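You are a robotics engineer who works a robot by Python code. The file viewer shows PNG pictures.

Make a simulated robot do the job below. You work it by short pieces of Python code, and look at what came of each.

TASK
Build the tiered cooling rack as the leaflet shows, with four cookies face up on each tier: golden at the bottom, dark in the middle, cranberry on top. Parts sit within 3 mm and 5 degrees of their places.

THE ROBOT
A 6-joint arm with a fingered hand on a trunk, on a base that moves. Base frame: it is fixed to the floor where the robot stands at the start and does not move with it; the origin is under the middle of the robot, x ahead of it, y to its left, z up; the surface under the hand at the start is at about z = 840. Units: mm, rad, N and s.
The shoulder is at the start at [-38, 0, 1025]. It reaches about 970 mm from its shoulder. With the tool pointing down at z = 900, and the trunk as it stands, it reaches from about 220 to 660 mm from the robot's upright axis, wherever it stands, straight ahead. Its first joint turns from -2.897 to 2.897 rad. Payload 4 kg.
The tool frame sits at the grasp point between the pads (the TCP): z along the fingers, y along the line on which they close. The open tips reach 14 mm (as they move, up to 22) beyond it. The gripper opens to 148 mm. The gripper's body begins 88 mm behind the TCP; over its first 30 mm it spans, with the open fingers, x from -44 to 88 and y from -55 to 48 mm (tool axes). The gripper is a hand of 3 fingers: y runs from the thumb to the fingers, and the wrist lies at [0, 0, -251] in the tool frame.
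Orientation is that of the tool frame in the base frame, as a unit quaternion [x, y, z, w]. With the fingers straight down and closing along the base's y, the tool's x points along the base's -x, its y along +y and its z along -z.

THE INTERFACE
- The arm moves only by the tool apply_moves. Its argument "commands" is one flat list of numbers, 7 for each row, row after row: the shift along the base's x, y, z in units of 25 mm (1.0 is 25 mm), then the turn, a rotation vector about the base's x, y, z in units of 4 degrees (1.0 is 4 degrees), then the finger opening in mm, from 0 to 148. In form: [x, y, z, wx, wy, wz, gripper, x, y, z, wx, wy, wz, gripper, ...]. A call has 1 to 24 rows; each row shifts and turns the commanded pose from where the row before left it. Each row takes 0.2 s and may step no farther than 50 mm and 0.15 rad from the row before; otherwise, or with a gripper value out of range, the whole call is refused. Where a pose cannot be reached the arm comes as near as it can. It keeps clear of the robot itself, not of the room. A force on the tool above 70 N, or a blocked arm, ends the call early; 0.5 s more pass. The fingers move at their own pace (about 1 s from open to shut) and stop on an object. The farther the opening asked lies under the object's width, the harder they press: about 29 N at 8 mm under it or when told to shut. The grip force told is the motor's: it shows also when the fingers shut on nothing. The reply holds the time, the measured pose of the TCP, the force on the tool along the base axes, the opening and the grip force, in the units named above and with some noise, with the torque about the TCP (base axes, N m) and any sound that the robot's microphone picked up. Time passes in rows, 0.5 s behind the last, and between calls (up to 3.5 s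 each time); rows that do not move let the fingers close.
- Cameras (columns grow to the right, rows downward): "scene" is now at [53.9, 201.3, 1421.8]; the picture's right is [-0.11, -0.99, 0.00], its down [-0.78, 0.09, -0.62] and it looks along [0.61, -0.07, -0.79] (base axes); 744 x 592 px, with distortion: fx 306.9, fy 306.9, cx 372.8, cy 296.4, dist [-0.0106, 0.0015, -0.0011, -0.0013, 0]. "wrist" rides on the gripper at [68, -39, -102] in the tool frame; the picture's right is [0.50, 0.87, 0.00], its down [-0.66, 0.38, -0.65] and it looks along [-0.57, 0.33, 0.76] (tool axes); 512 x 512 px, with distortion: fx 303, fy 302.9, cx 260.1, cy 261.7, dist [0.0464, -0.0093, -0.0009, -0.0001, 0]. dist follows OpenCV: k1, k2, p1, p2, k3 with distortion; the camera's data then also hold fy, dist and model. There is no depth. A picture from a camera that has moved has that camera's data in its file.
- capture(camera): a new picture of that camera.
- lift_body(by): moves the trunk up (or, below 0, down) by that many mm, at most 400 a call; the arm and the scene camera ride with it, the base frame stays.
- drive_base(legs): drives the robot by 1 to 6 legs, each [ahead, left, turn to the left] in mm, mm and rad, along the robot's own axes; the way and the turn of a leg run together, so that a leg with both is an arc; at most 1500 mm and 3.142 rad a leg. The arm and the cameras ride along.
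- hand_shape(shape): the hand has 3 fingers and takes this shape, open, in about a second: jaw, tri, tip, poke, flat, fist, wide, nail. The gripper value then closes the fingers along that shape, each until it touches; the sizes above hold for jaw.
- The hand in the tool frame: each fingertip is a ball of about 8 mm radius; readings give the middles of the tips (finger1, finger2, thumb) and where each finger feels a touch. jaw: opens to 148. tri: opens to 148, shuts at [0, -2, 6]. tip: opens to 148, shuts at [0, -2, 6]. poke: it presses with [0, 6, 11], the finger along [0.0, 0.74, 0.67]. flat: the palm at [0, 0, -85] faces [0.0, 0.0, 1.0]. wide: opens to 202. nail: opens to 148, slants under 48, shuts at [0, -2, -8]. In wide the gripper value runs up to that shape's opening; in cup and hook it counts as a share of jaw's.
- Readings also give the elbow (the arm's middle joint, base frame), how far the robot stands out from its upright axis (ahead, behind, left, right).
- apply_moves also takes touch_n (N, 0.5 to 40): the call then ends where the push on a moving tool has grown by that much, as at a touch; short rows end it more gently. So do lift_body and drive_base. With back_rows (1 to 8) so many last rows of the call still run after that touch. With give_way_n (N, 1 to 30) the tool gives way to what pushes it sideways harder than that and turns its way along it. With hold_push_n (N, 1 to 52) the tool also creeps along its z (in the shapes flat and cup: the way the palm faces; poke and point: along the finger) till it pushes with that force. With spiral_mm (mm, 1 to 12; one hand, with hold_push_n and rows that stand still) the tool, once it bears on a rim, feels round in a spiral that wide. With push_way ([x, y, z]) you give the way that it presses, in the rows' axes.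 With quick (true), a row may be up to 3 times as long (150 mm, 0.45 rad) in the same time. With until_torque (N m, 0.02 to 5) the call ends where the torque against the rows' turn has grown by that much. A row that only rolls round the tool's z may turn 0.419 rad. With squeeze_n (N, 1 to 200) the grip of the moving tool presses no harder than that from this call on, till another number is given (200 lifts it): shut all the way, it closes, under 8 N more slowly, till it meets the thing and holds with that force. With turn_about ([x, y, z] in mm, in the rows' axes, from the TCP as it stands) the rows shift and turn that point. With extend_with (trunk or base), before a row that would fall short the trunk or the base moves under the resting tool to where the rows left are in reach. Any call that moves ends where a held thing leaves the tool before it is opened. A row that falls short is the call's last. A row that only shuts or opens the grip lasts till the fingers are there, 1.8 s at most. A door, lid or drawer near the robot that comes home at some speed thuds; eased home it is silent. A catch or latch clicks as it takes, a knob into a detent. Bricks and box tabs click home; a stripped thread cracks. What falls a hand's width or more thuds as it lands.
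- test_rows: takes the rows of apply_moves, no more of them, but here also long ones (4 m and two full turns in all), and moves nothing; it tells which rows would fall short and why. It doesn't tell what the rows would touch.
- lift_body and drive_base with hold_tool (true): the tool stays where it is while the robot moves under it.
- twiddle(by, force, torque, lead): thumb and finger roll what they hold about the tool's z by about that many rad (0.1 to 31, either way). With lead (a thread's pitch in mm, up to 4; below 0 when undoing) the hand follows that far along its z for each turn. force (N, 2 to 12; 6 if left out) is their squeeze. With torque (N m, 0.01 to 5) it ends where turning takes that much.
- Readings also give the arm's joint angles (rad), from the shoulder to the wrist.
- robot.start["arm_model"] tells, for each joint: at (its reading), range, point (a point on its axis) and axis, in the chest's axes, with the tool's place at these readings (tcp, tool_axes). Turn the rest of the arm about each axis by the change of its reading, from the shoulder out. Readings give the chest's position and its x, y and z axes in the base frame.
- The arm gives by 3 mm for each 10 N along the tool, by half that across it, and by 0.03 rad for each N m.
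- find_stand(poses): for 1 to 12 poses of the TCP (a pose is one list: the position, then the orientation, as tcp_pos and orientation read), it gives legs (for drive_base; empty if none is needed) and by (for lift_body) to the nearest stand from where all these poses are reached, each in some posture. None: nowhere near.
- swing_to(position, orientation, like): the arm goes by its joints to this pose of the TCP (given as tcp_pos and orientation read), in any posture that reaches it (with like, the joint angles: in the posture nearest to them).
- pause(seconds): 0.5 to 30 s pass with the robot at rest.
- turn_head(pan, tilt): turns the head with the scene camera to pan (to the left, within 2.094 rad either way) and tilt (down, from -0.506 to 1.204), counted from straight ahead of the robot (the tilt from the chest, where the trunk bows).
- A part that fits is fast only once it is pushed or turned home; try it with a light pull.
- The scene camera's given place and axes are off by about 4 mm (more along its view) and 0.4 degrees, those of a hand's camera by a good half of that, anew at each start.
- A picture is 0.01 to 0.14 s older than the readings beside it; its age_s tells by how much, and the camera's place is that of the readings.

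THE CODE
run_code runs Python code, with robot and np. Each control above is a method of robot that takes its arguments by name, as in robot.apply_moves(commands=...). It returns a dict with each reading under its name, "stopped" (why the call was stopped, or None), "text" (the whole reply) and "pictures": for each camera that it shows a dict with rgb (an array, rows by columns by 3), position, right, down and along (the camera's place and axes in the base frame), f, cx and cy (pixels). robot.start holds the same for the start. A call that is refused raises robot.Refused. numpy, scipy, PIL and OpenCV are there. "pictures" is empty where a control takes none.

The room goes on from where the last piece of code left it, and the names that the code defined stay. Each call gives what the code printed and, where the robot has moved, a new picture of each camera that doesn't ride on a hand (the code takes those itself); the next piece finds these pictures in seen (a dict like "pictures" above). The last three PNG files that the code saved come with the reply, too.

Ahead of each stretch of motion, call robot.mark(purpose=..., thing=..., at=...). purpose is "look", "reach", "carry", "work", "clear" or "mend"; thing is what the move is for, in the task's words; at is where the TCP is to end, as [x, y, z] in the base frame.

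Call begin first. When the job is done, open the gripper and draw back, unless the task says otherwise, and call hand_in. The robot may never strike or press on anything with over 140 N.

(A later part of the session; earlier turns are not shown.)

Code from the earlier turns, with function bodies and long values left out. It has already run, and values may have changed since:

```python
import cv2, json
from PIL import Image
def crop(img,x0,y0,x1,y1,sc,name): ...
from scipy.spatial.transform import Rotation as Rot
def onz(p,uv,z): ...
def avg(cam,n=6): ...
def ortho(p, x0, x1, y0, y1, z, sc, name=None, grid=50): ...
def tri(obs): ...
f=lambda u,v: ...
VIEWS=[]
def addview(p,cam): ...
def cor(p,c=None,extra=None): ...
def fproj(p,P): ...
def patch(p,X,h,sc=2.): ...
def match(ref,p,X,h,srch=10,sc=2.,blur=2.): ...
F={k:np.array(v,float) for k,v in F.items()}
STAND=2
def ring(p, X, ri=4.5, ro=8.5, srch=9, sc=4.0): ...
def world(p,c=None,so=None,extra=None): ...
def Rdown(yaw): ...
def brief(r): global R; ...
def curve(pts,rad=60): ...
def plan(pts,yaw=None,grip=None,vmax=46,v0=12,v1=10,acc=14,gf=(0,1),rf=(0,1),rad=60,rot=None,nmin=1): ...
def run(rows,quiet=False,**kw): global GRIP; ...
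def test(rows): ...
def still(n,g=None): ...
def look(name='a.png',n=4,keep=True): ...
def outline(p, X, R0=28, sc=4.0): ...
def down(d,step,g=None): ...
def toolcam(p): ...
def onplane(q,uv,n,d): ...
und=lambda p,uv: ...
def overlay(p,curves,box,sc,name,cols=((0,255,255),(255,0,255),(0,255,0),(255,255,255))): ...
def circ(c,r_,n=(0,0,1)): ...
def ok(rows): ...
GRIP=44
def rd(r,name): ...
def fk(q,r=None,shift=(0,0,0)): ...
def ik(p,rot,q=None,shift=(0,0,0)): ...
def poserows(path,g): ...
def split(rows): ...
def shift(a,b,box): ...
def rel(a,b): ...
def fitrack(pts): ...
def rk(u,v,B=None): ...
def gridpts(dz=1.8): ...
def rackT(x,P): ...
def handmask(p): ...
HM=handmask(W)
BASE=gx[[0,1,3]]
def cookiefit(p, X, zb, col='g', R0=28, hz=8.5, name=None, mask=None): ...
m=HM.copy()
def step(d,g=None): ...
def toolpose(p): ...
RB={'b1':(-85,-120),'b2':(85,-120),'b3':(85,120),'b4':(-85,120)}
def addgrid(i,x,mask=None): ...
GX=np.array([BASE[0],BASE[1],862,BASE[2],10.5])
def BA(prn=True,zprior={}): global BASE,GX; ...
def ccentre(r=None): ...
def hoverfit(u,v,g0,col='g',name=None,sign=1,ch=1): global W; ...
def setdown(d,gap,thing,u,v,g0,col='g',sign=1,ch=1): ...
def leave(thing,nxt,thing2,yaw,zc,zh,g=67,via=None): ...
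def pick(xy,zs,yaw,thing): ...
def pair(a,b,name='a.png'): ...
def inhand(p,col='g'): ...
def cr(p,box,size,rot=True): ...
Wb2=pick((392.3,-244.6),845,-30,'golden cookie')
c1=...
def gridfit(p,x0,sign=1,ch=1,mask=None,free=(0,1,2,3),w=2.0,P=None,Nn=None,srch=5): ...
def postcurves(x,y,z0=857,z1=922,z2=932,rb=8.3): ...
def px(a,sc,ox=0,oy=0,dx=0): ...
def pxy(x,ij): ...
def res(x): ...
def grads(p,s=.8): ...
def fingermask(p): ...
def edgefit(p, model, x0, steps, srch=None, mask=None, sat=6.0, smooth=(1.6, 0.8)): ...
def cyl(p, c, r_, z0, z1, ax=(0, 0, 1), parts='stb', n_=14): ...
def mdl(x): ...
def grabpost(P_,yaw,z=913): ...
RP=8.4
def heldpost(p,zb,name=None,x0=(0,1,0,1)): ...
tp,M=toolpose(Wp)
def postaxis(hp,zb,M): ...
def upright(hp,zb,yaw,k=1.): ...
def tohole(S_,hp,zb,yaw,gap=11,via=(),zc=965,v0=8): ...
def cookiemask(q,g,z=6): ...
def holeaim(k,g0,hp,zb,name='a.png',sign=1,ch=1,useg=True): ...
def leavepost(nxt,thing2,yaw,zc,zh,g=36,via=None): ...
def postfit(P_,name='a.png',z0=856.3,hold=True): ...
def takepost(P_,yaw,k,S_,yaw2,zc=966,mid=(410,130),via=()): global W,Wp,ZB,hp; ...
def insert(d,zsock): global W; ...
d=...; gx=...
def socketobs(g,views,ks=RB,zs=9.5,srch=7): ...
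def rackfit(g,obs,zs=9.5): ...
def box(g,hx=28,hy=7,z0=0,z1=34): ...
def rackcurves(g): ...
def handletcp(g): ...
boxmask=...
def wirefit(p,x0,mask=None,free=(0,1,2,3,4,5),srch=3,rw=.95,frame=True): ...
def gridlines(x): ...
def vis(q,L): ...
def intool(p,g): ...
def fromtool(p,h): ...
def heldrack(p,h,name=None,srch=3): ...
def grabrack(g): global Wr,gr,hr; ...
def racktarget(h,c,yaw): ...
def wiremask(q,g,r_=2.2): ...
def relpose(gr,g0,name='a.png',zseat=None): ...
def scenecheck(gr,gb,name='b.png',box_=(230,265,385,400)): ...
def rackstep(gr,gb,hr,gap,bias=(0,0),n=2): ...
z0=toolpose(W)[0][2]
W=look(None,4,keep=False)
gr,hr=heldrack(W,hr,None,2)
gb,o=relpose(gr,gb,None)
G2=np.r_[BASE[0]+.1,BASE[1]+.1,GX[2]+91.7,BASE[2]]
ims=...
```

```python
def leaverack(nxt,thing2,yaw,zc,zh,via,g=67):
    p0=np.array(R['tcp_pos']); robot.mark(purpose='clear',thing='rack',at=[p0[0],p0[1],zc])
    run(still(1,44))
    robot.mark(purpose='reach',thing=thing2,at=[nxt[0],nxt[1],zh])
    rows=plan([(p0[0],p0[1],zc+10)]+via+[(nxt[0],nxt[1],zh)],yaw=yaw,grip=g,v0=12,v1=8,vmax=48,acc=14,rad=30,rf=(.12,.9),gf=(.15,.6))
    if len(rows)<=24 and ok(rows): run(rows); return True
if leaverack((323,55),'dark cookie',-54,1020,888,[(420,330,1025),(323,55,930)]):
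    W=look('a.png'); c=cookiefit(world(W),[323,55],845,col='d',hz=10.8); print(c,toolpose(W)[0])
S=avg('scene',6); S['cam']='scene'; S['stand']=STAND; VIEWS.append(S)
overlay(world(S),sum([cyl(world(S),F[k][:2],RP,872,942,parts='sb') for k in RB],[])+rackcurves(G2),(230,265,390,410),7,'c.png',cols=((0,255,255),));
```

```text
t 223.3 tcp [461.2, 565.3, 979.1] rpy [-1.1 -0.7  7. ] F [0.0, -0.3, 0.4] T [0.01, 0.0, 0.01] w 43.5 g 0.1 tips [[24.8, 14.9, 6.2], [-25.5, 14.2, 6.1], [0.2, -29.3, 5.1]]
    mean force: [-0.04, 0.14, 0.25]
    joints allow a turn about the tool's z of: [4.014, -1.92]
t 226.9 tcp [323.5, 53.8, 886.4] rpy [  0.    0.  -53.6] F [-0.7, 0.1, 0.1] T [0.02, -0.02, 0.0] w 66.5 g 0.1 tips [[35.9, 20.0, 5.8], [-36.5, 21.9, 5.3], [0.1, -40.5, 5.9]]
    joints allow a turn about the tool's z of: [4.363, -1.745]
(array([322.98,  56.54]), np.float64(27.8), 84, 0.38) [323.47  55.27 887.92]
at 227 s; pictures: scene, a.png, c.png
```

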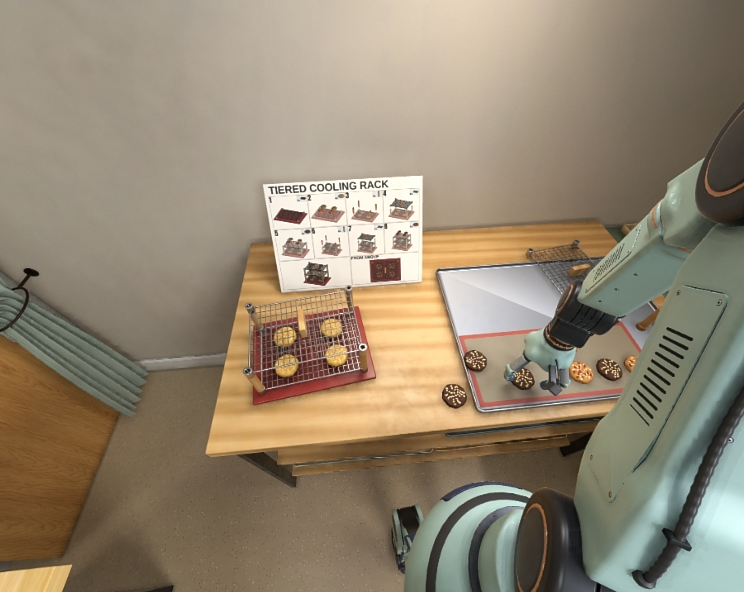

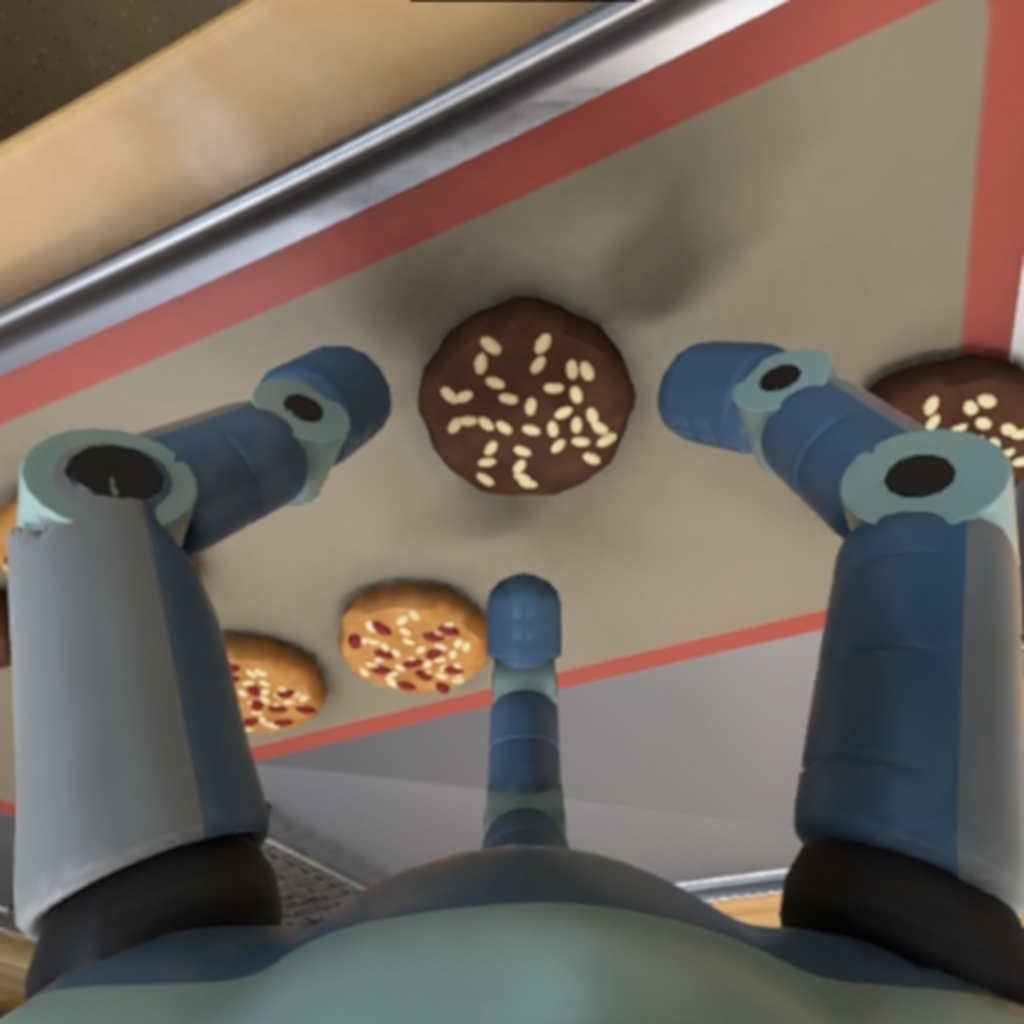

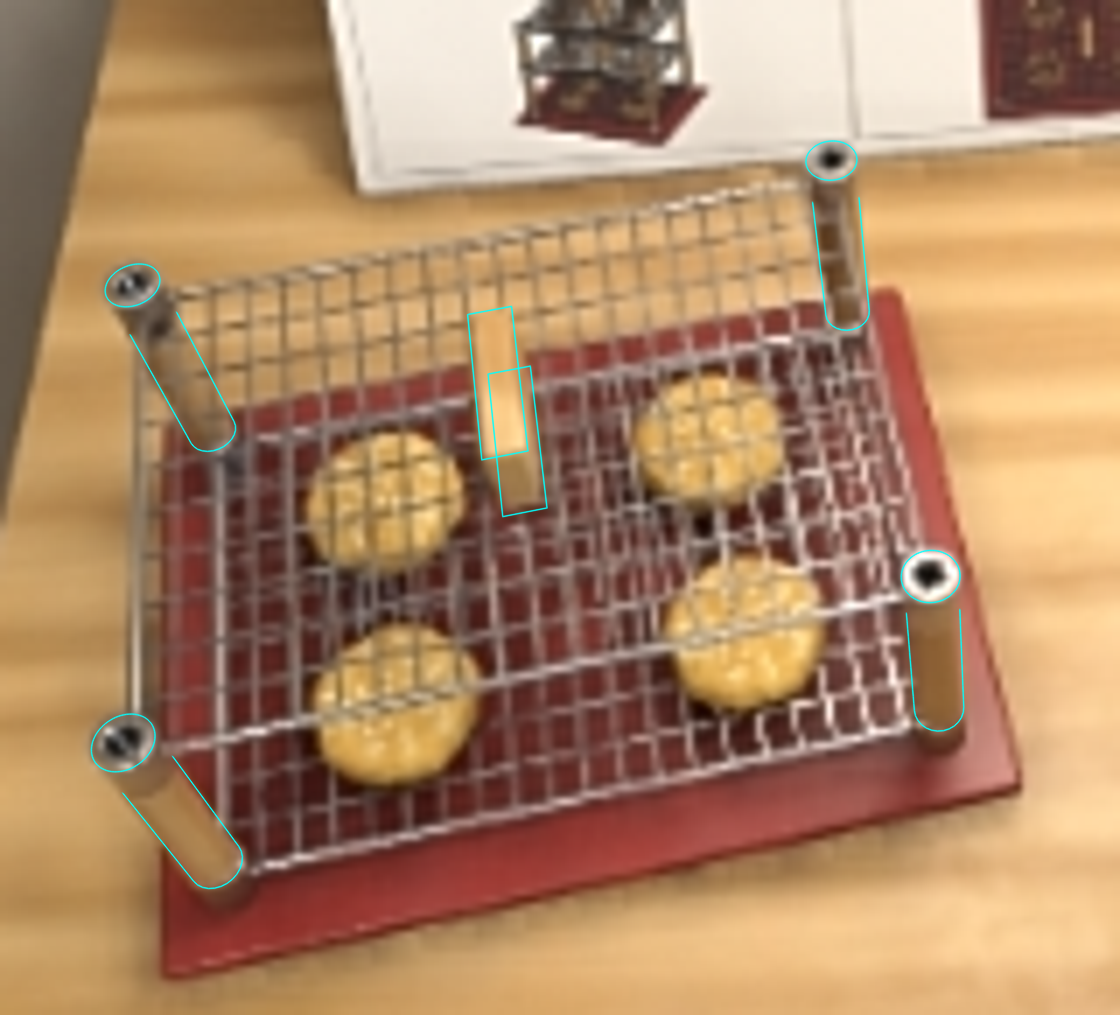

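```python
def hoverfit(u,v,g0,col='g',name=None,**kw):
    global W
    W=look(name,3); q=world(W); tp=toolpose(W)[0]; g0=np.r_[g0[:4],0,0]
    gx,sc_,nn=wirefit(q,g0,mask=m|boxmask(q,g0)|placedmask(q,g0),free=(0,1,2,3),srch=4)
    c,rr,npt,e=cookiefit(q,tp,tp[2]-16.0,hz=10.8,col=col)
    t=rk(u,v,gx[[0,1,3]]); print('grid',gx[:4],sc_,nn,'cookie',c,rr,npt,e,'target',t,'move',t-c,'tool',tp,'gap',round(tp[2]-16-gx[2]-1,1))
    if name: overlay(q,vis(q,gridlines(gx))+[circ((*c,tp[2]-10),28)],(0,0,512,400),2,name,cols=((0,255,255),))
    return t-c,gx,tp
PLACED=[]
def placedmask(q,g):
    mm=np.zeros((512,512),np.uint8)
    for u,v in PLACED:
        uv=fproj(q,rackT(g,circ((u,v,6),33)))
        if uv.min()>-900: cv2.fillPoly(mm,[uv.astype(np.int32)],1)
    return mm>0
def carrycookie(thing,col,G,u,v,yaw0,yaw2,via1,mid=(435,285,900),rise=(452,352),zc=None,via2=()):
    global c1,d,gx,tp
    B=G[[0,1,3]]; tg=rk(u,v,B); zc=G[2]+58 if zc is None else zc
    robot.mark(purpose='carry',thing=thing,at=[tg[0],tg[1],G[2]+17])
    p0=R['tcp_pos']; rows=plan([(p0[0],p0[1],892)]+list(via1)+[mid],yaw=yaw2,v0=4,v1=12,vmax=29,acc=6,rad=30,rf=(.15,1))
    if len(rows)>24 or not ok(rows): print(len(rows)); return False
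    run(rows)
    if R['stopped']: return False
    c1=look(None,2,keep=False); cc=ccentre(); print('shift',shift(Wb2,c1,(222,190,310,272)),cc)
    if cc is None or cc[1].max()>2.6: pair(Wb2,c1); return False
    t2=tg-Rdown(yaw2).apply(inhand(c1,col))[:2]
    rows=plan([(*rise,zc)]+list(via2)+[(*t2,zc),(*t2,G[2]+23)],yaw=yaw2,v0=12,v1=5,vmax=29,acc=7,rad=22)
    if len(rows)>24 or not ok(rows): print(len(rows)); return False
    run(rows)
    if R['stopped']: return False
    d,gx,tp=hoverfit(u,v,G,col,'a.png'); return True
def pickat(c,zs,yaw,thing):
    global Wb2
    Wb2=pick(c+(np.array(R['tcp_pos'])-toolpose(W)[0])[:2],zs,yaw,thing)
pickat(c[0],845,-54,'dark cookie')
okk=carrycookie('dark cookie','d',G2,40,60,-54,-53.75,[])
```

```text
t 228.0 tcp [322.2, 57.0, 863.7] rpy [ -0.   -0.2 -54.2] F [-0.2, 0.2, 1.1] T [-0.01, -0.01, 0.0] w 66.5 g 0.0 tips [[35.9, 20.0, 5.8], [-36.5, 21.9, 5.3], [0.1, -40.5, 5.9]]
    joints allow a turn about the tool's z of: [4.363, -1.571]
t 229.5 tcp [321.8, 56.1, 859.1] rpy [  0.2  -0.3 -54. ] F [0.7, 1.1, 7.0] T [0.02, -0.01, -0.01] w 50.6 g 5.9 tips [[30.6, 17.4, 5.5], [-29.4, 17.1, 6.3], [0.1, -31.6, 6.7]]
    mean force: [0.37, 0.81, 4.88]
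    touch: [[27.6, 16.0, 9.3], [-24.5, 15.6, 9.3], [0.0, -28.2, 8.6]]
    joints allow a turn about the tool's z of: [4.363, -1.571]
t 232.8 tcp [434.6, 285.2, 897.9] rpy [ -0.4   0.5 -54.1] F [0.4, -0.5, -1.1] T [0.04, 0.0, 0.03] w 50.5 g 6.2 tips [[29.7, 17.1, 4.8], [-29.4, 17.1, 6.3], [0.1, -31.6, 6.7]]
    touch: [[25.2, 15.0, 5.6], [-24.3, 15.4, 5.8], [-0.2, -26.3, 7.0]]
    joints allow a turn about the tool's z of: [3.491, -2.443]
shift [-0.23  0.37 -0.5  -0.74] (array([ 0.34,  1.83, 28.13]), array([ 0.8, -0.5,  0.3]))
t 235.5 tcp [472.2, 473.4, 1012.4] rpy [  0.   -0.3 -53.7] F [-0.2, -0.2, 0.3] T [0.03, 0.01, -0.01] w 35.8 g 6.2 tips [[18.6, 11.1, 4.0], [-18.5, 11.0, 3.8], [-0.4, -22.2, 3.4]]
    joints allow a turn about the tool's z of: [3.142, -2.793]
    stopped in row 12: the held thing left the tool; the commanded pose is now the measured one
at 236 s; pictures: scene
```

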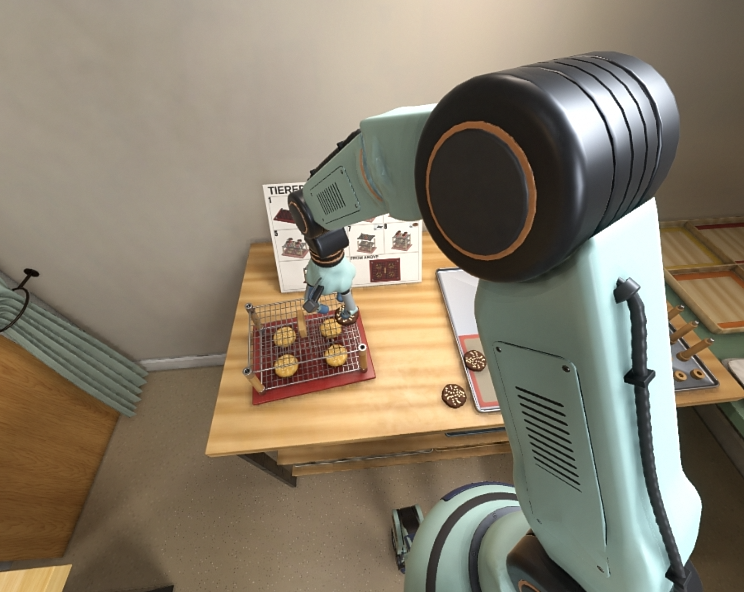

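```python
W=look('a.png',4); print(R['text']); pair(Wb2,c1,'b.png')
S=avg('scene',6); S['cam']='scene'; S['stand']=STAND
overlay(world(S),rackcurves(G2),(230,265,390,410),6,'c.png',cols=((0,255,255),));
```

```text
time_s: 235.5
tcp_pos: [472.2, 473.4, 1012.4]
orientation: [0.452, 0.892, -0.001, 0.002]
contact_force: [-0.2, -0.2, 0.3]
wrist_torque: [0.03, 0.01, -0.01]
width: 35.8
gripper_force: 6.2
shape: jaw
fingertips: [[18.6, 11.1, 4.0], [-18.5, 11.0, 3.8], [-0.4, -22.2, 3.4]]
joint angles: [-0.485, 0.473, 0.0, 1.714, -0.061, 0.876, -0.108]
elbow: [219.1, 334.2, 1457.1]
joints allow a turn about the tool's z of: [3.142, -2.793]
trunk travel left (down, up): [-305.0, 12.0]
robot x, y, heading: [25.1, 238.7, -0.003]
stands out: [512.0, 260.0, 340.0, 260.0]
chest position: [-19.9, 236.7, 1159.5]
chest axes: [[0.9959, 0.001, -0.0904], [-0.0008, 1.0, 0.0014], [0.0904, -0.0013, 0.9959]]
head pan, tilt: [-0.115, 0.904]
stops so far: 1
stopped in row 12: the held thing left the tool; the commanded pose is now the measured one
at 236 s; pictures: a.png, b.png, c.png
```

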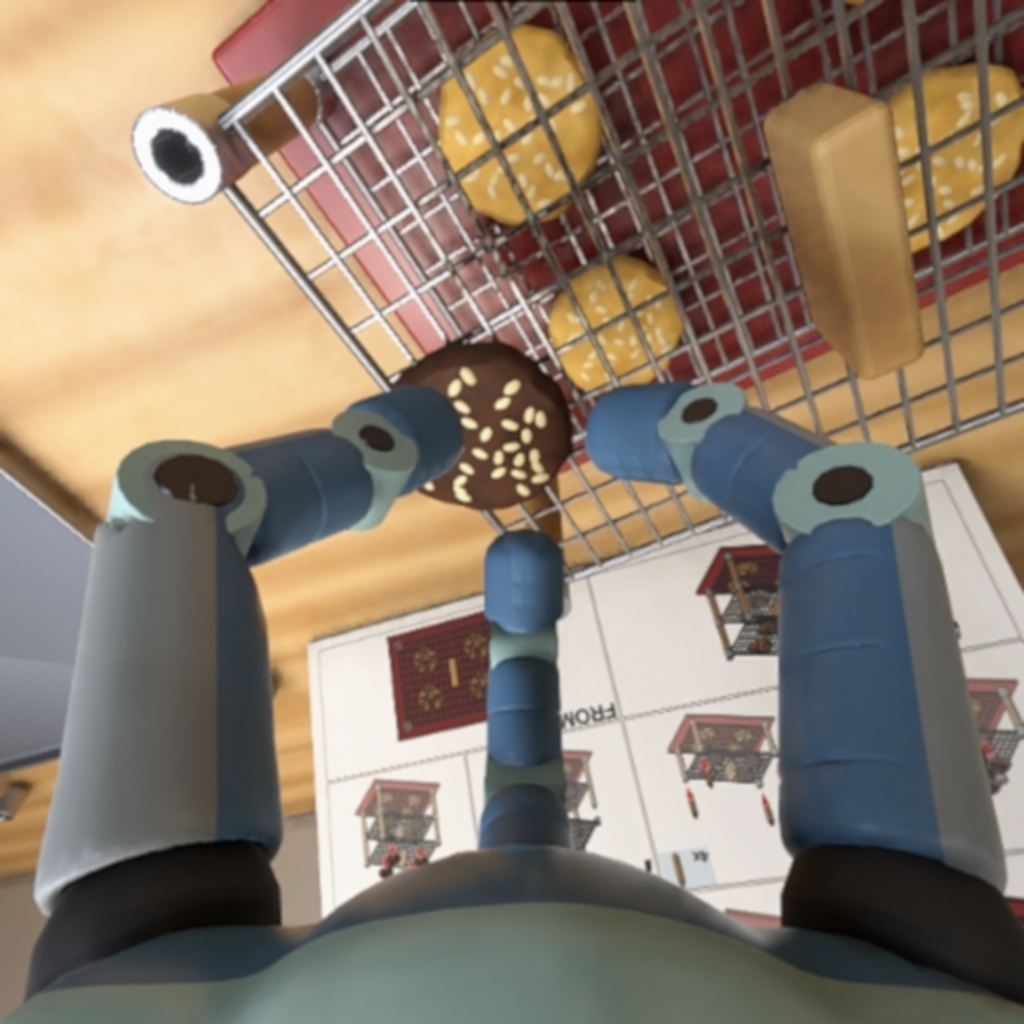

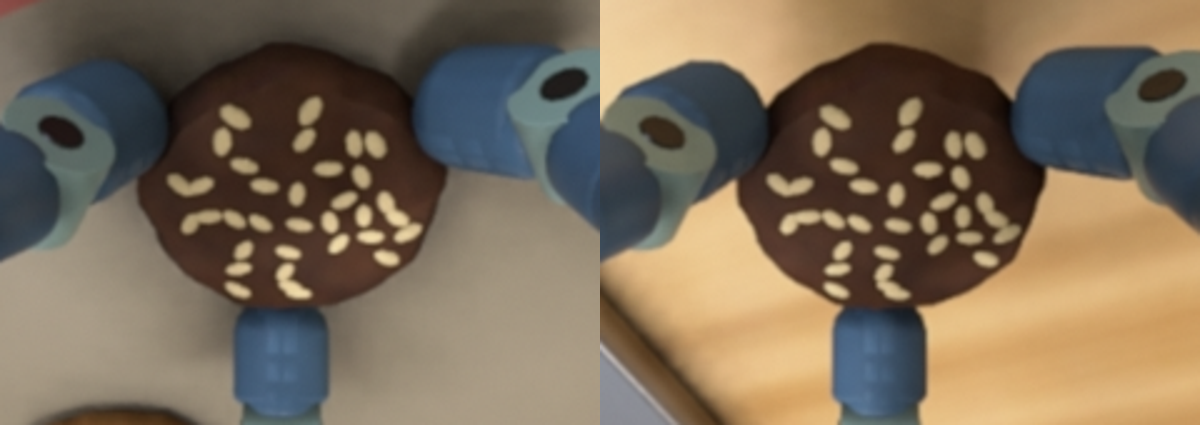

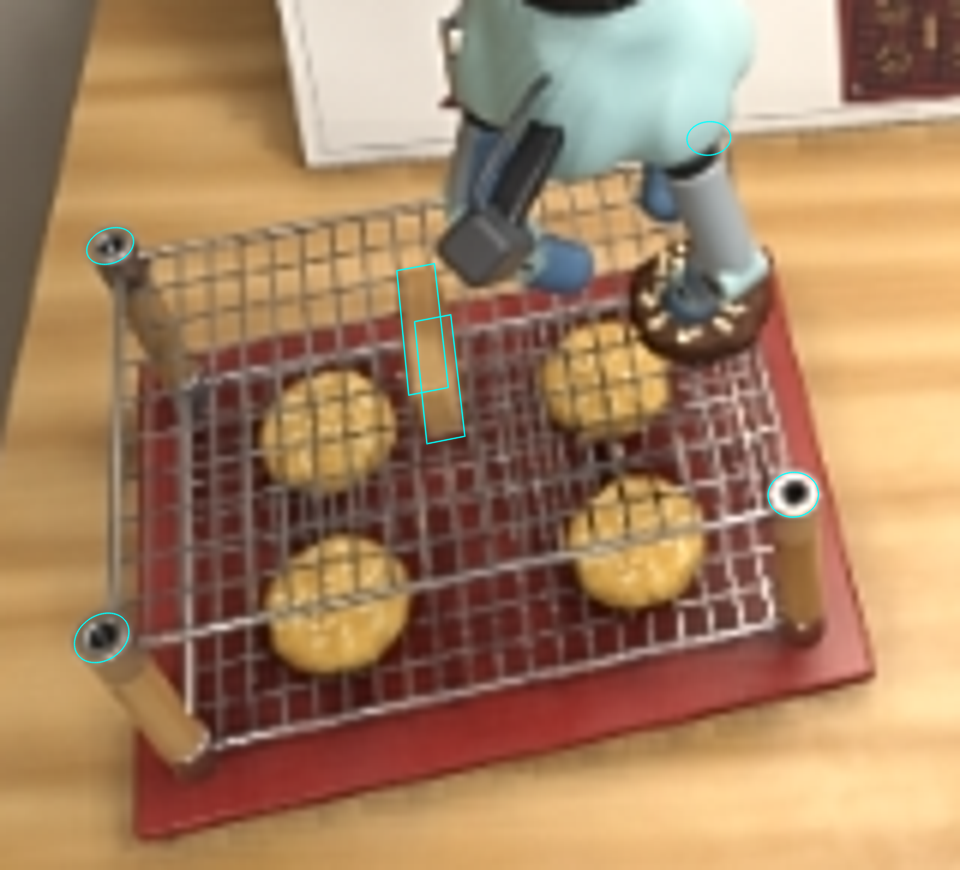

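```python
q=world(W); g0=np.r_[G2,0,0]; PLACED=[(9,-104)]
gx,sc_,nn=wirefit(q,g0,mask=HM|boxmask(q,g0)|placedmask(q,g0),free=(0,1,2,3),srch=3); print(gx,sc_,nn); PLACED=[]
X=onz(q,[[238,212]],961)[0]; c=cookiefit(q,X,gx[2]+1,col='d',hz=10.8,name='b.png'); print(c)
def torack(c,g): t=np.radians(g[3]); e=np.array(c[:2])-g[:2]; return np.array([e@[np.cos(t),np.sin(t)],e@[-np.sin(t),np.cos(t)]])
print(torack(c[0],gx))
cc_=c[0]+(np.array(R['tcp_pos'])-toolpose(W)[0])[:2]
robot.mark(purpose='mend',thing='fallen dark cookie',at=[cc_[0],cc_[1],971])
rows=plan([(*cc_,1003),(*cc_,992)],yaw=6.25,grip=67,v0=4,v1=4,acc=3,gf=(0,.5),rad=8)
if ok(rows): run(rows); W=look('a.png',3); c=cookiefit(world(W),cc_,955.5,col='d',hz=10.8); print(c,toolpose(W)[0])
```

```text
[462.51 556.87 954.44   6.18   0.     0.  ] 6.42 280
(array([481.63, 456.76]), np.float64(28.1), 57, 0.75)
[   8.23 -101.59]
t 238.3 tcp [481.4, 455.8, 991.8] rpy [ 0.1 -0.   6.3] F [0.2, -0.2, -0.1] T [0.02, -0.02, 0.0] w 67.0 g 0.1 tips [[36.6, 21.2, 6.3], [-36.4, 20.6, 5.7], [0.1, -40.9, 6.0]]
    joints allow a turn about the tool's z of: [4.189, -1.745]
(array([480.46, 456.22]), np.float64(28.1), 78, 1.13) [480.56 456.7  992.39]
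at 238 s; pictures: scene, b.png, a.png
```

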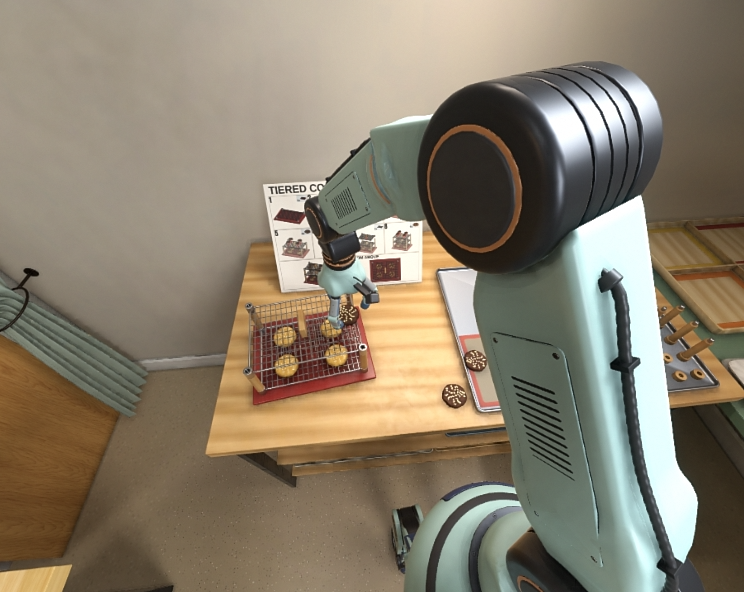

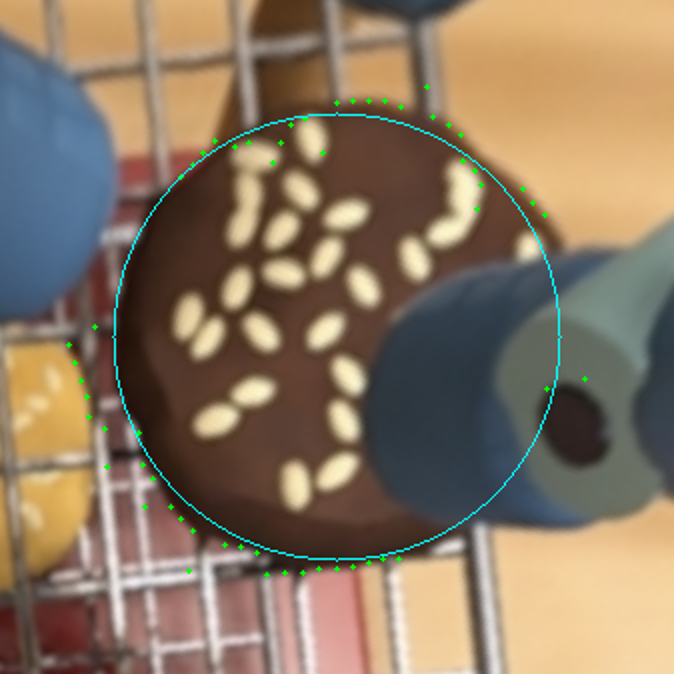

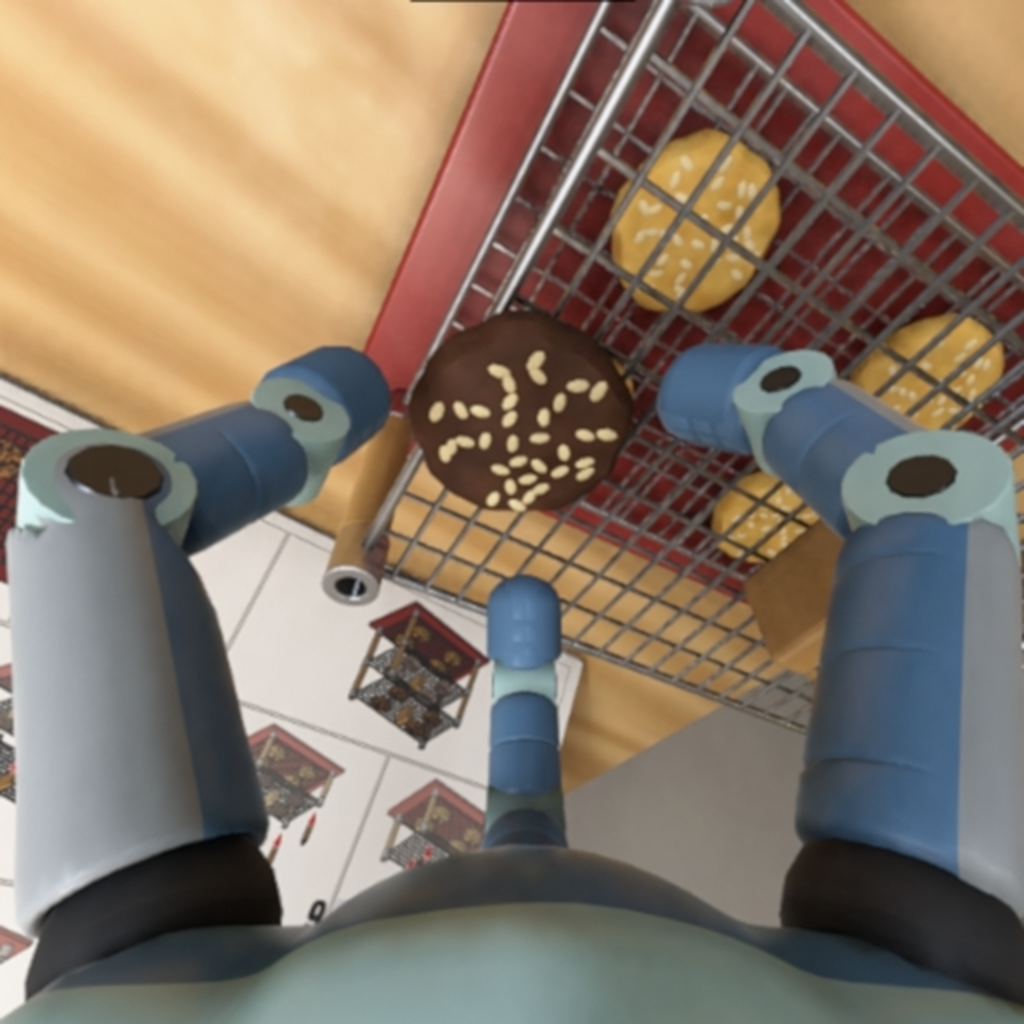

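```python
cc_=c[0]+(np.array(R['tcp_pos'])-toolpose(W)[0])[:2]
robot.mark(purpose='mend',thing='fallen dark cookie',at=[cc_[0],cc_[1],971])
run(plan([(*cc_,973)],yaw=6.25,v0=8,v1=4,acc=6))
run(np.vstack([still(2),still(3,40)]),squeeze_n=10,hold_push_n=4)
Wb2=look(None,2,keep=False); t2=rk(40,-60,G2[[0,1,3]])-Rdown(6.25).apply(inhand(Wb2,'d'))[:2]; print(t2,ccentre())
if R['width']>48 and np.linalg.norm(t2-rk(40,-60))<7:
    robot.mark(purpose='carry',thing='dark cookie',at=[t2[0],t2[1],971])
    p0=R['tcp_pos']; run(plan([(p0[0],p0[1],982),(*t2,980)],yaw=6.25,v0=4,v1=5,acc=5,vmax=20,rad=6))
    d,gx,tp=hoverfit(40,-60,G2,'d','a.png'); print(ccentre())
```

```text
t 239.4 tcp [481.0, 457.2, 974.8] rpy [ 0.1 -0.   6.3] F [0.0, -0.3, 0.2] T [-0.04, 0.0, 0.03] w 67.0 g 0.1 tips [[36.6, 21.2, 6.3], [-36.4, 20.6, 5.7], [0.1, -40.9, 6.0]]
    joints allow a turn about the tool's z of: [4.189, -1.745]
t 240.9 tcp [481.1, 456.5, 972.7] rpy [ 0.2 -0.   6.3] F [0.0, 0.2, 3.1] T [0.09, 0.06, -0.02] w 52.9 g 10.1 tips [[29.7, 16.9, 4.9], [-28.3, 15.9, 4.8], [-0.2, -33.4, 5.0]]
    mean force: [-0.19, 0.47, 2.02]
    touch: [[25.6, 14.1, 7.2], [-24.3, 13.5, 7.1], [0.3, -27.5, 5.3]]
    joints allow a turn about the tool's z of: [4.189, -1.745]
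[508.44 500.82] (array([ 0.81,  0.68, 28.19]), array([2.3, 2.3, 0.3]))
t 242.6 tcp [509.0, 501.7, 977.0] rpy [-0.3  0.2  6.3] F [0.5, 0.4, 0.5] T [0.02, -0.02, 0.02] w 52.9 g 10.2 tips [[29.7, 16.9, 4.9], [-28.3, 15.9, 4.8], [-0.2, -33.4, 5.0]]
    touch: [[25.1, 13.2, 4.8], [-24.2, 12.7, 4.8], [1.2, -27.2, 5.5]]
    joints allow a turn about the tool's z of: [4.014, -1.745]
grid [461.83 557.41 954.45   6.33] 7.32 222 cookie [508.1  502.59] 28.4 55 0.85 target [508.2  502.18] move [ 0.1  -0.41] tool [508.   501.36 976.91] gap 5.5
(array([ 0.58,  0.44, 27.65]), array([-0.1,  0. ,  0.5]))
at 243 s; pictures: scene, a.png
```

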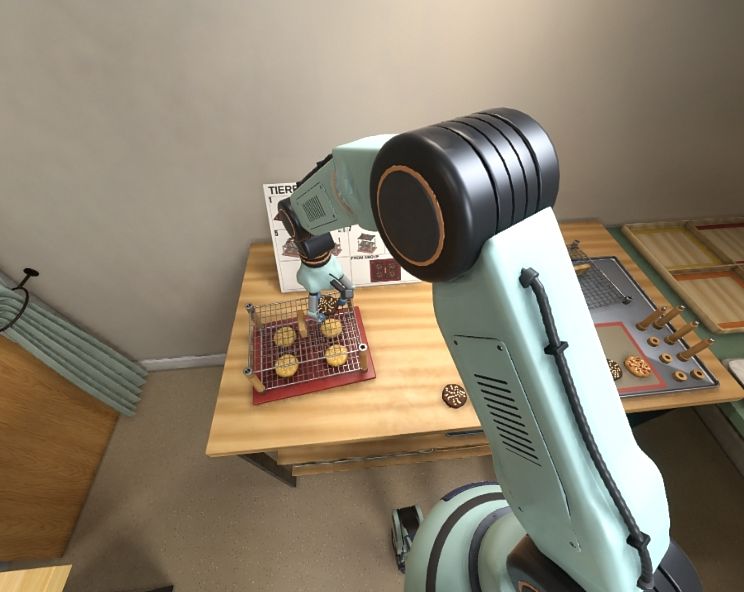

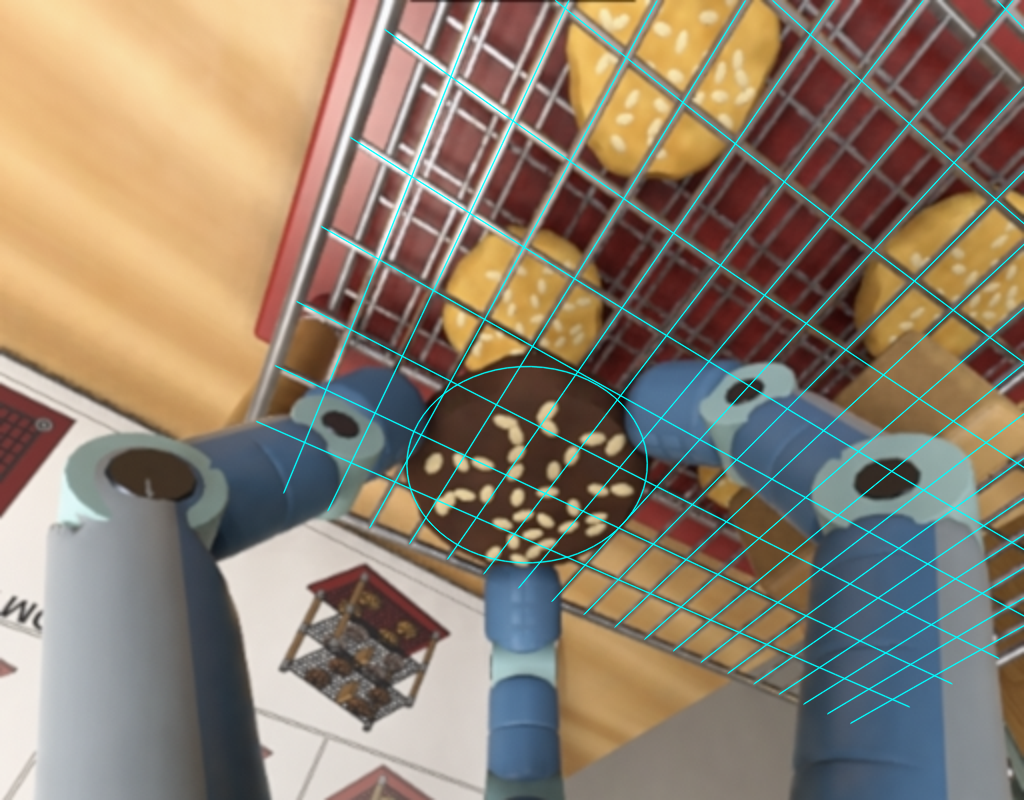

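```python
import inspect
print(d, gx, GRIP, PLACED)
brief(R)
```

```text
[ 0.1  -0.41] [461.83 557.41 954.45   6.33   0.     0.  ] 40.0 []
t 242.6 tcp [509.0, 501.7, 977.0] rpy [-0.3  0.2  6.3] F [0.5, 0.4, 0.5] T [0.02, -0.02, 0.02] w 52.9 g 10.2 tips [[29.7, 16.9, 4.9], [-28.3, 15.9, 4.8], [-0.2, -33.4, 5.0]]
    touch: [[25.1, 13.2, 4.8], [-24.2, 12.7, 4.8], [1.2, -27.2, 5.5]]
    joints allow a turn about the tool's z of: [4.014, -1.745]
at 243 s; pictures: none, as the robot has not moved
```

```python
d,gx,tp=setdown(d,4.8,'dark cookie',40,-60,G2,'d')
Image.fromarray(W['rgb']).resize((1024,1024),Image.LANCZOS).save('a.png')
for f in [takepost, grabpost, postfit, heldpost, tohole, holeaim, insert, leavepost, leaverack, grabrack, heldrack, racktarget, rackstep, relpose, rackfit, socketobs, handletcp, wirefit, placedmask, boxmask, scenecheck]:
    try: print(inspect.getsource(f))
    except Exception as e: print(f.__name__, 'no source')
```

```text
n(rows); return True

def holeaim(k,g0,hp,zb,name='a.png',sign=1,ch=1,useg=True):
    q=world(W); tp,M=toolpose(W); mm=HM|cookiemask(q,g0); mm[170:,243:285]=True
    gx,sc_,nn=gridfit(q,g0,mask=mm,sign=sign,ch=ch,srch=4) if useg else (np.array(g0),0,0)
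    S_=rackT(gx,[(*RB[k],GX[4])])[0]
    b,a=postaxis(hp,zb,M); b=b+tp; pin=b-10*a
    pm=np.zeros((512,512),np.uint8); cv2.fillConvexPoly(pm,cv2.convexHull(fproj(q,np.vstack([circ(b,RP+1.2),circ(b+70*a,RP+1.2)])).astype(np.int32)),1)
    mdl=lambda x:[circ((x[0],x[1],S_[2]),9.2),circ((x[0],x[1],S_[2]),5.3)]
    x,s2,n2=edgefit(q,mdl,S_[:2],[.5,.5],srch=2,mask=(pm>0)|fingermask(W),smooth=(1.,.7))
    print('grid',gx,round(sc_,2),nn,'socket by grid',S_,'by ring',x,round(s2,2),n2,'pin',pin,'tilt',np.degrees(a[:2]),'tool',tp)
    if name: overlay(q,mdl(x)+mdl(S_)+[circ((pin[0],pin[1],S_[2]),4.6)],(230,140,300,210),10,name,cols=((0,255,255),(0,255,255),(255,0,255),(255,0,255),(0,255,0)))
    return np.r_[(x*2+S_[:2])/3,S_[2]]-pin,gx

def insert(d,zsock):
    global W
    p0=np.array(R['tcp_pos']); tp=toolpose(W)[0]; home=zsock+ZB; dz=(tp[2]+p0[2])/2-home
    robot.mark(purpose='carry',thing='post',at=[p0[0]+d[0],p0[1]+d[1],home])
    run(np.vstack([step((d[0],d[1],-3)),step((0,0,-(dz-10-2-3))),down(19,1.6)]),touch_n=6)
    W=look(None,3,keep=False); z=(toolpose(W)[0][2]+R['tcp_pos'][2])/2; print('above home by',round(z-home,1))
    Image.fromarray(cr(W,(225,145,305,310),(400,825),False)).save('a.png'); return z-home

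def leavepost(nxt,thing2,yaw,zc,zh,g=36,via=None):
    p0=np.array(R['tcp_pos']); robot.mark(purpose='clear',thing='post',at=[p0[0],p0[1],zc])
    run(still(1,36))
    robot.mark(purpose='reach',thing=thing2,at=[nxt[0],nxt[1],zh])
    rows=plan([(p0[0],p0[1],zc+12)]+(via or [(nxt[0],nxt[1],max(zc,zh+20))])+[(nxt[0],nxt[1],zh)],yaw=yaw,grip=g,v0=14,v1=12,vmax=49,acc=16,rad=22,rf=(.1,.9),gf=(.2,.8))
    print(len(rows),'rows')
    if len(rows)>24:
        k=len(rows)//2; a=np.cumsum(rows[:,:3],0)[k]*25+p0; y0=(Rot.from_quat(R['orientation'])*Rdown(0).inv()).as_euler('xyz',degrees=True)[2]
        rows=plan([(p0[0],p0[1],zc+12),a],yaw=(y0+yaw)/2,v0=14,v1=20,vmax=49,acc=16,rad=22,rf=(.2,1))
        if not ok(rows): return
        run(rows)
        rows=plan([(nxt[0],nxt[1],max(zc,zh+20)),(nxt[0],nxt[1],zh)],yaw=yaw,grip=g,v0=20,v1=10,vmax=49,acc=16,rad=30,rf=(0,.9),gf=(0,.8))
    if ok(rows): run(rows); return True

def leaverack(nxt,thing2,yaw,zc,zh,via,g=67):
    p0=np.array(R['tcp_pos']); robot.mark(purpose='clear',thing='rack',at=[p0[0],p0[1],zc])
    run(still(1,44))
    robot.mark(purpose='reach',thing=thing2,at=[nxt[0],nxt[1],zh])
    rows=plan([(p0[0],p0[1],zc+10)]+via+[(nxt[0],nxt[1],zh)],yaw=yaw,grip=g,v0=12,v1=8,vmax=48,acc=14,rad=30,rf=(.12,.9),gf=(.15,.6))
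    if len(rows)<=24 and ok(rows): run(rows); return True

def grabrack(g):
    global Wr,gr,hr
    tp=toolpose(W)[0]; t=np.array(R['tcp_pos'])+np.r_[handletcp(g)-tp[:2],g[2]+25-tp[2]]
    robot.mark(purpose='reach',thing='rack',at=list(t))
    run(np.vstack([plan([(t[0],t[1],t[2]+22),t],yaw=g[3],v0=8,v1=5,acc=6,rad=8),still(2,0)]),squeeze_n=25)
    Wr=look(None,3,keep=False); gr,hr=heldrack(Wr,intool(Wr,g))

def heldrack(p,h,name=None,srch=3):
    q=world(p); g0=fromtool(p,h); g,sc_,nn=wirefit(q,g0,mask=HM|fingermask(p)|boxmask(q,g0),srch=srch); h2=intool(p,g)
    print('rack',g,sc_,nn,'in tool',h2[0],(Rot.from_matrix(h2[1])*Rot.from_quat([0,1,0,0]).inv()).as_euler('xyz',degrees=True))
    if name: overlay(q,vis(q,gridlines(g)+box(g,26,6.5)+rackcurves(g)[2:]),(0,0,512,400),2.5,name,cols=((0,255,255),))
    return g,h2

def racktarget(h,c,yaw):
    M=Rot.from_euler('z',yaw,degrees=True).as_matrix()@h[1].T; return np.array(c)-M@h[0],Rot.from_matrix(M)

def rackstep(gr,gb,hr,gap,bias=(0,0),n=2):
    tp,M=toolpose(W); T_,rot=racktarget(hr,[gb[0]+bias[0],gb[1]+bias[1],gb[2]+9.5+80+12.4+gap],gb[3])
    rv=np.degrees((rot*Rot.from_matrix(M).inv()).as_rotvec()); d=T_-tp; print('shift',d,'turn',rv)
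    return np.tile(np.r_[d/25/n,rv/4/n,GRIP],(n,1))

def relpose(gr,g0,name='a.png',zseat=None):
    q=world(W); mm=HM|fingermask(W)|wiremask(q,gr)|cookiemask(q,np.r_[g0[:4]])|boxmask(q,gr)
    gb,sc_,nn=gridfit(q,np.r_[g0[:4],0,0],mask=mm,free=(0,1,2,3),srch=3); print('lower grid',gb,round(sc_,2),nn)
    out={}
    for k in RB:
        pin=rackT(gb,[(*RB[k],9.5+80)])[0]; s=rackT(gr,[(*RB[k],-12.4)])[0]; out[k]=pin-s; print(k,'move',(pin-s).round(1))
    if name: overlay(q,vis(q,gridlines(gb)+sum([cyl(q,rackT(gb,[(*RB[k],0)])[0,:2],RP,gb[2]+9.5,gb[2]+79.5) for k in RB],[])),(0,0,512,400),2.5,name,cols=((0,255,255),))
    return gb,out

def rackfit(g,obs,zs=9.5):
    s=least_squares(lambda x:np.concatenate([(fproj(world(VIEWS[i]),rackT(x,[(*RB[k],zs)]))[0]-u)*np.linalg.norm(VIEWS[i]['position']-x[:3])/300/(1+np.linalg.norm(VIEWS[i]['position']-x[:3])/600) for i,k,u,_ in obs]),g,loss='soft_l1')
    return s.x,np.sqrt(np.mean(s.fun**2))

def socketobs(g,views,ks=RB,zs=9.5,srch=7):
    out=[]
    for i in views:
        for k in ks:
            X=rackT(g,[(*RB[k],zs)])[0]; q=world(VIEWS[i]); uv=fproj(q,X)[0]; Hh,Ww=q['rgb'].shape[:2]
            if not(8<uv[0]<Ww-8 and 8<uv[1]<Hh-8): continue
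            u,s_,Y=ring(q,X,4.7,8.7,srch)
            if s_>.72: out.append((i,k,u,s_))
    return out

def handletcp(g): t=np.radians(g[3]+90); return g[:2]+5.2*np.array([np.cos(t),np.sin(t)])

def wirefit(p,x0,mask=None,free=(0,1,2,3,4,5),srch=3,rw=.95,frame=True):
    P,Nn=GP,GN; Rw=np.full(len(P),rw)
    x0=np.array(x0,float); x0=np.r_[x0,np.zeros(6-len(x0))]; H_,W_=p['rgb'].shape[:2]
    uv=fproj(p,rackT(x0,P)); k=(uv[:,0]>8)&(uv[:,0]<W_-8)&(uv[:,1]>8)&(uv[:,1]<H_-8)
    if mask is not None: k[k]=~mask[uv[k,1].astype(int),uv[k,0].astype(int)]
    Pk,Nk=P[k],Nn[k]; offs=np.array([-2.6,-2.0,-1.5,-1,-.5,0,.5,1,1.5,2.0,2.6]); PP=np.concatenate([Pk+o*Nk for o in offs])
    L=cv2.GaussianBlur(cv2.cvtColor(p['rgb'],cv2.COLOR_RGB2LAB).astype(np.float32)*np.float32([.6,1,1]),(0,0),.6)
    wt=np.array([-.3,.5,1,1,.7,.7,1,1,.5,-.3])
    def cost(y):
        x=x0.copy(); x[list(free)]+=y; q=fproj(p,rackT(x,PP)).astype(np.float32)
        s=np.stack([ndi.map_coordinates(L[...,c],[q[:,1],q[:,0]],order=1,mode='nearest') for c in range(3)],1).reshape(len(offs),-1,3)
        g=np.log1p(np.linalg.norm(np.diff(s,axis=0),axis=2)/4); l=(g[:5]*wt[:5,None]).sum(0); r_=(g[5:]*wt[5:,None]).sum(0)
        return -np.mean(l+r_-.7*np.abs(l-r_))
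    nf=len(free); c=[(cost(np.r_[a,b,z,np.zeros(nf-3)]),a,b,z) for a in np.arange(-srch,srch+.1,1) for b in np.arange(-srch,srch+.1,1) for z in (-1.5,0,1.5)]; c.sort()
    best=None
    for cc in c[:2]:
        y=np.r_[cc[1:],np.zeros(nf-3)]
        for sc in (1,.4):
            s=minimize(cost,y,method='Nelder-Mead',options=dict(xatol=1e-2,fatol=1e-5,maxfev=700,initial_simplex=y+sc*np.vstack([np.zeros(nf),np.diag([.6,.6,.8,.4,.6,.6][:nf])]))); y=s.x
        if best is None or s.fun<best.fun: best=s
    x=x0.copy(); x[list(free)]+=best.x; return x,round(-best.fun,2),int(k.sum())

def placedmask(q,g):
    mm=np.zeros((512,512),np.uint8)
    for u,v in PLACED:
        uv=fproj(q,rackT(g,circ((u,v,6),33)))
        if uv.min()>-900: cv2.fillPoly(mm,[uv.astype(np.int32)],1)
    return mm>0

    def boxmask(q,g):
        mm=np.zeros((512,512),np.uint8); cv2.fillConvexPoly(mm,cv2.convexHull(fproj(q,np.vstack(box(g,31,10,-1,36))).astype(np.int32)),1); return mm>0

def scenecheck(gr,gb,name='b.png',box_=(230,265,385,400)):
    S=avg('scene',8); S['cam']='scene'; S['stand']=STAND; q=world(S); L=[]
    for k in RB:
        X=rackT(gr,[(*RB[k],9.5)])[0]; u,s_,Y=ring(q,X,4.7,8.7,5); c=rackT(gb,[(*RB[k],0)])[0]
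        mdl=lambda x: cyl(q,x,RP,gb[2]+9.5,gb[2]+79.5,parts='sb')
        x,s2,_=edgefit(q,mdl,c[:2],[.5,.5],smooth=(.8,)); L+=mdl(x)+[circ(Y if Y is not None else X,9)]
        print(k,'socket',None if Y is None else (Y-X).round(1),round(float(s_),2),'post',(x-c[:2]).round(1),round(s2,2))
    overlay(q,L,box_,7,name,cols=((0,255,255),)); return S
at 244 s; pictures: scene, a.png
```

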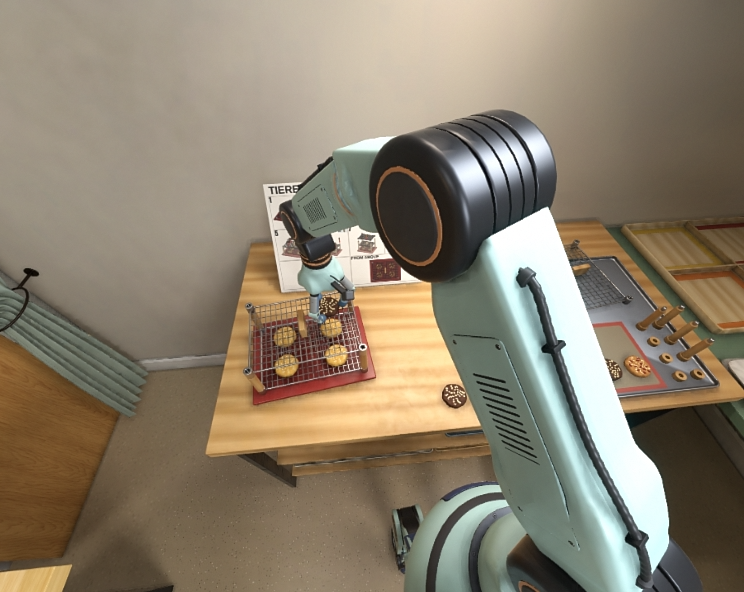

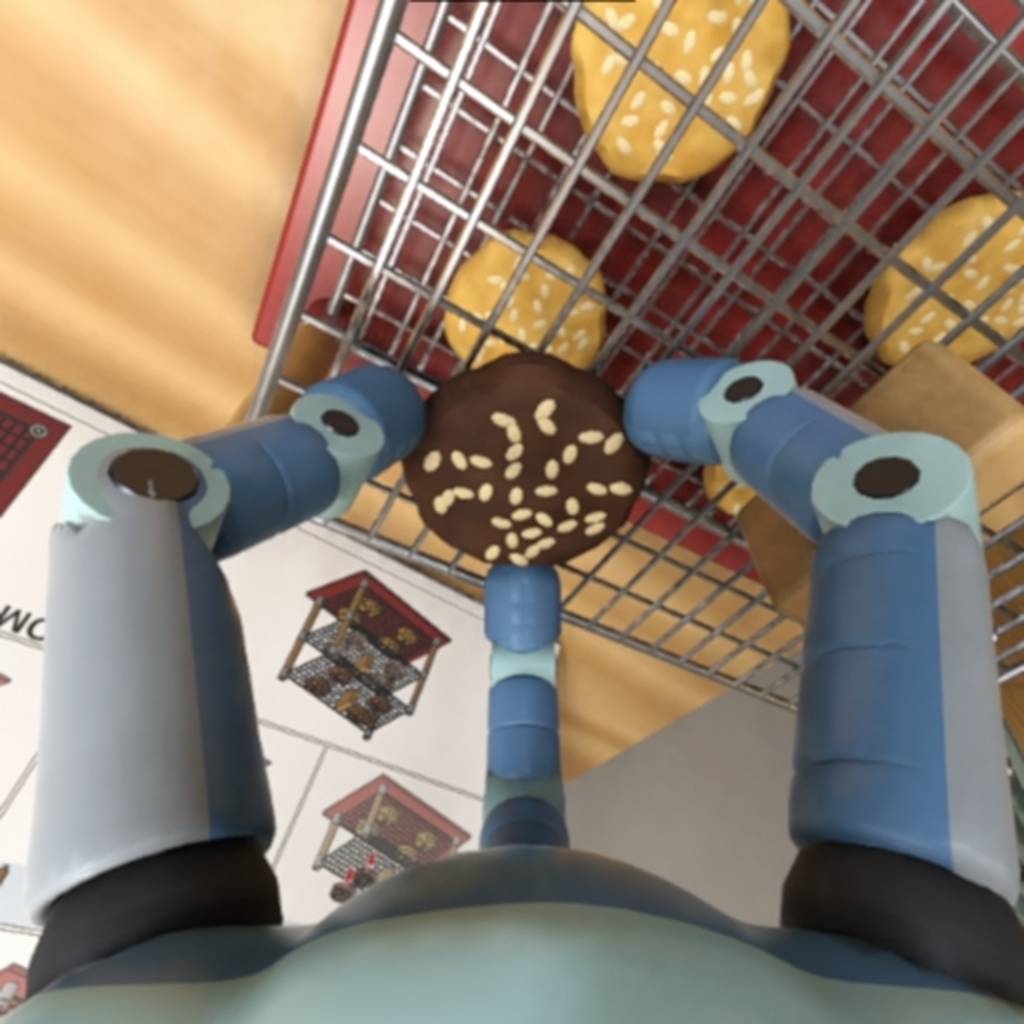

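```python
print(d,gx,tp); brief(R)
```

```text
[-0.54  1.07] [462.35 557.75 953.85   6.23   0.     0.  ] [509.17 500.91 971.06]
t 244.4 tcp [508.3, 501.1, 971.5] rpy [-0.3  0.   6.4] F [-0.7, 0.6, 0.5] T [0.03, 0.01, 0.0] w 52.5 g 10.2 tips [[29.4, 16.1, 5.1], [-28.3, 15.9, 4.8], [-0.8, -32.7, 6.5]]
    touch: [[25.1, 12.4, 6.3], [-24.1, 13.2, 6.0], [1.8, -28.4, 5.3]]
    joints allow a turn about the tool's z of: [4.014, -1.745]
    stopped in row 6: the force on the tool changed by as much as was asked; the commanded pose now lies on the row's line, as far along as the tool got
at 244 s; pictures: none, as the robot has not moved
```

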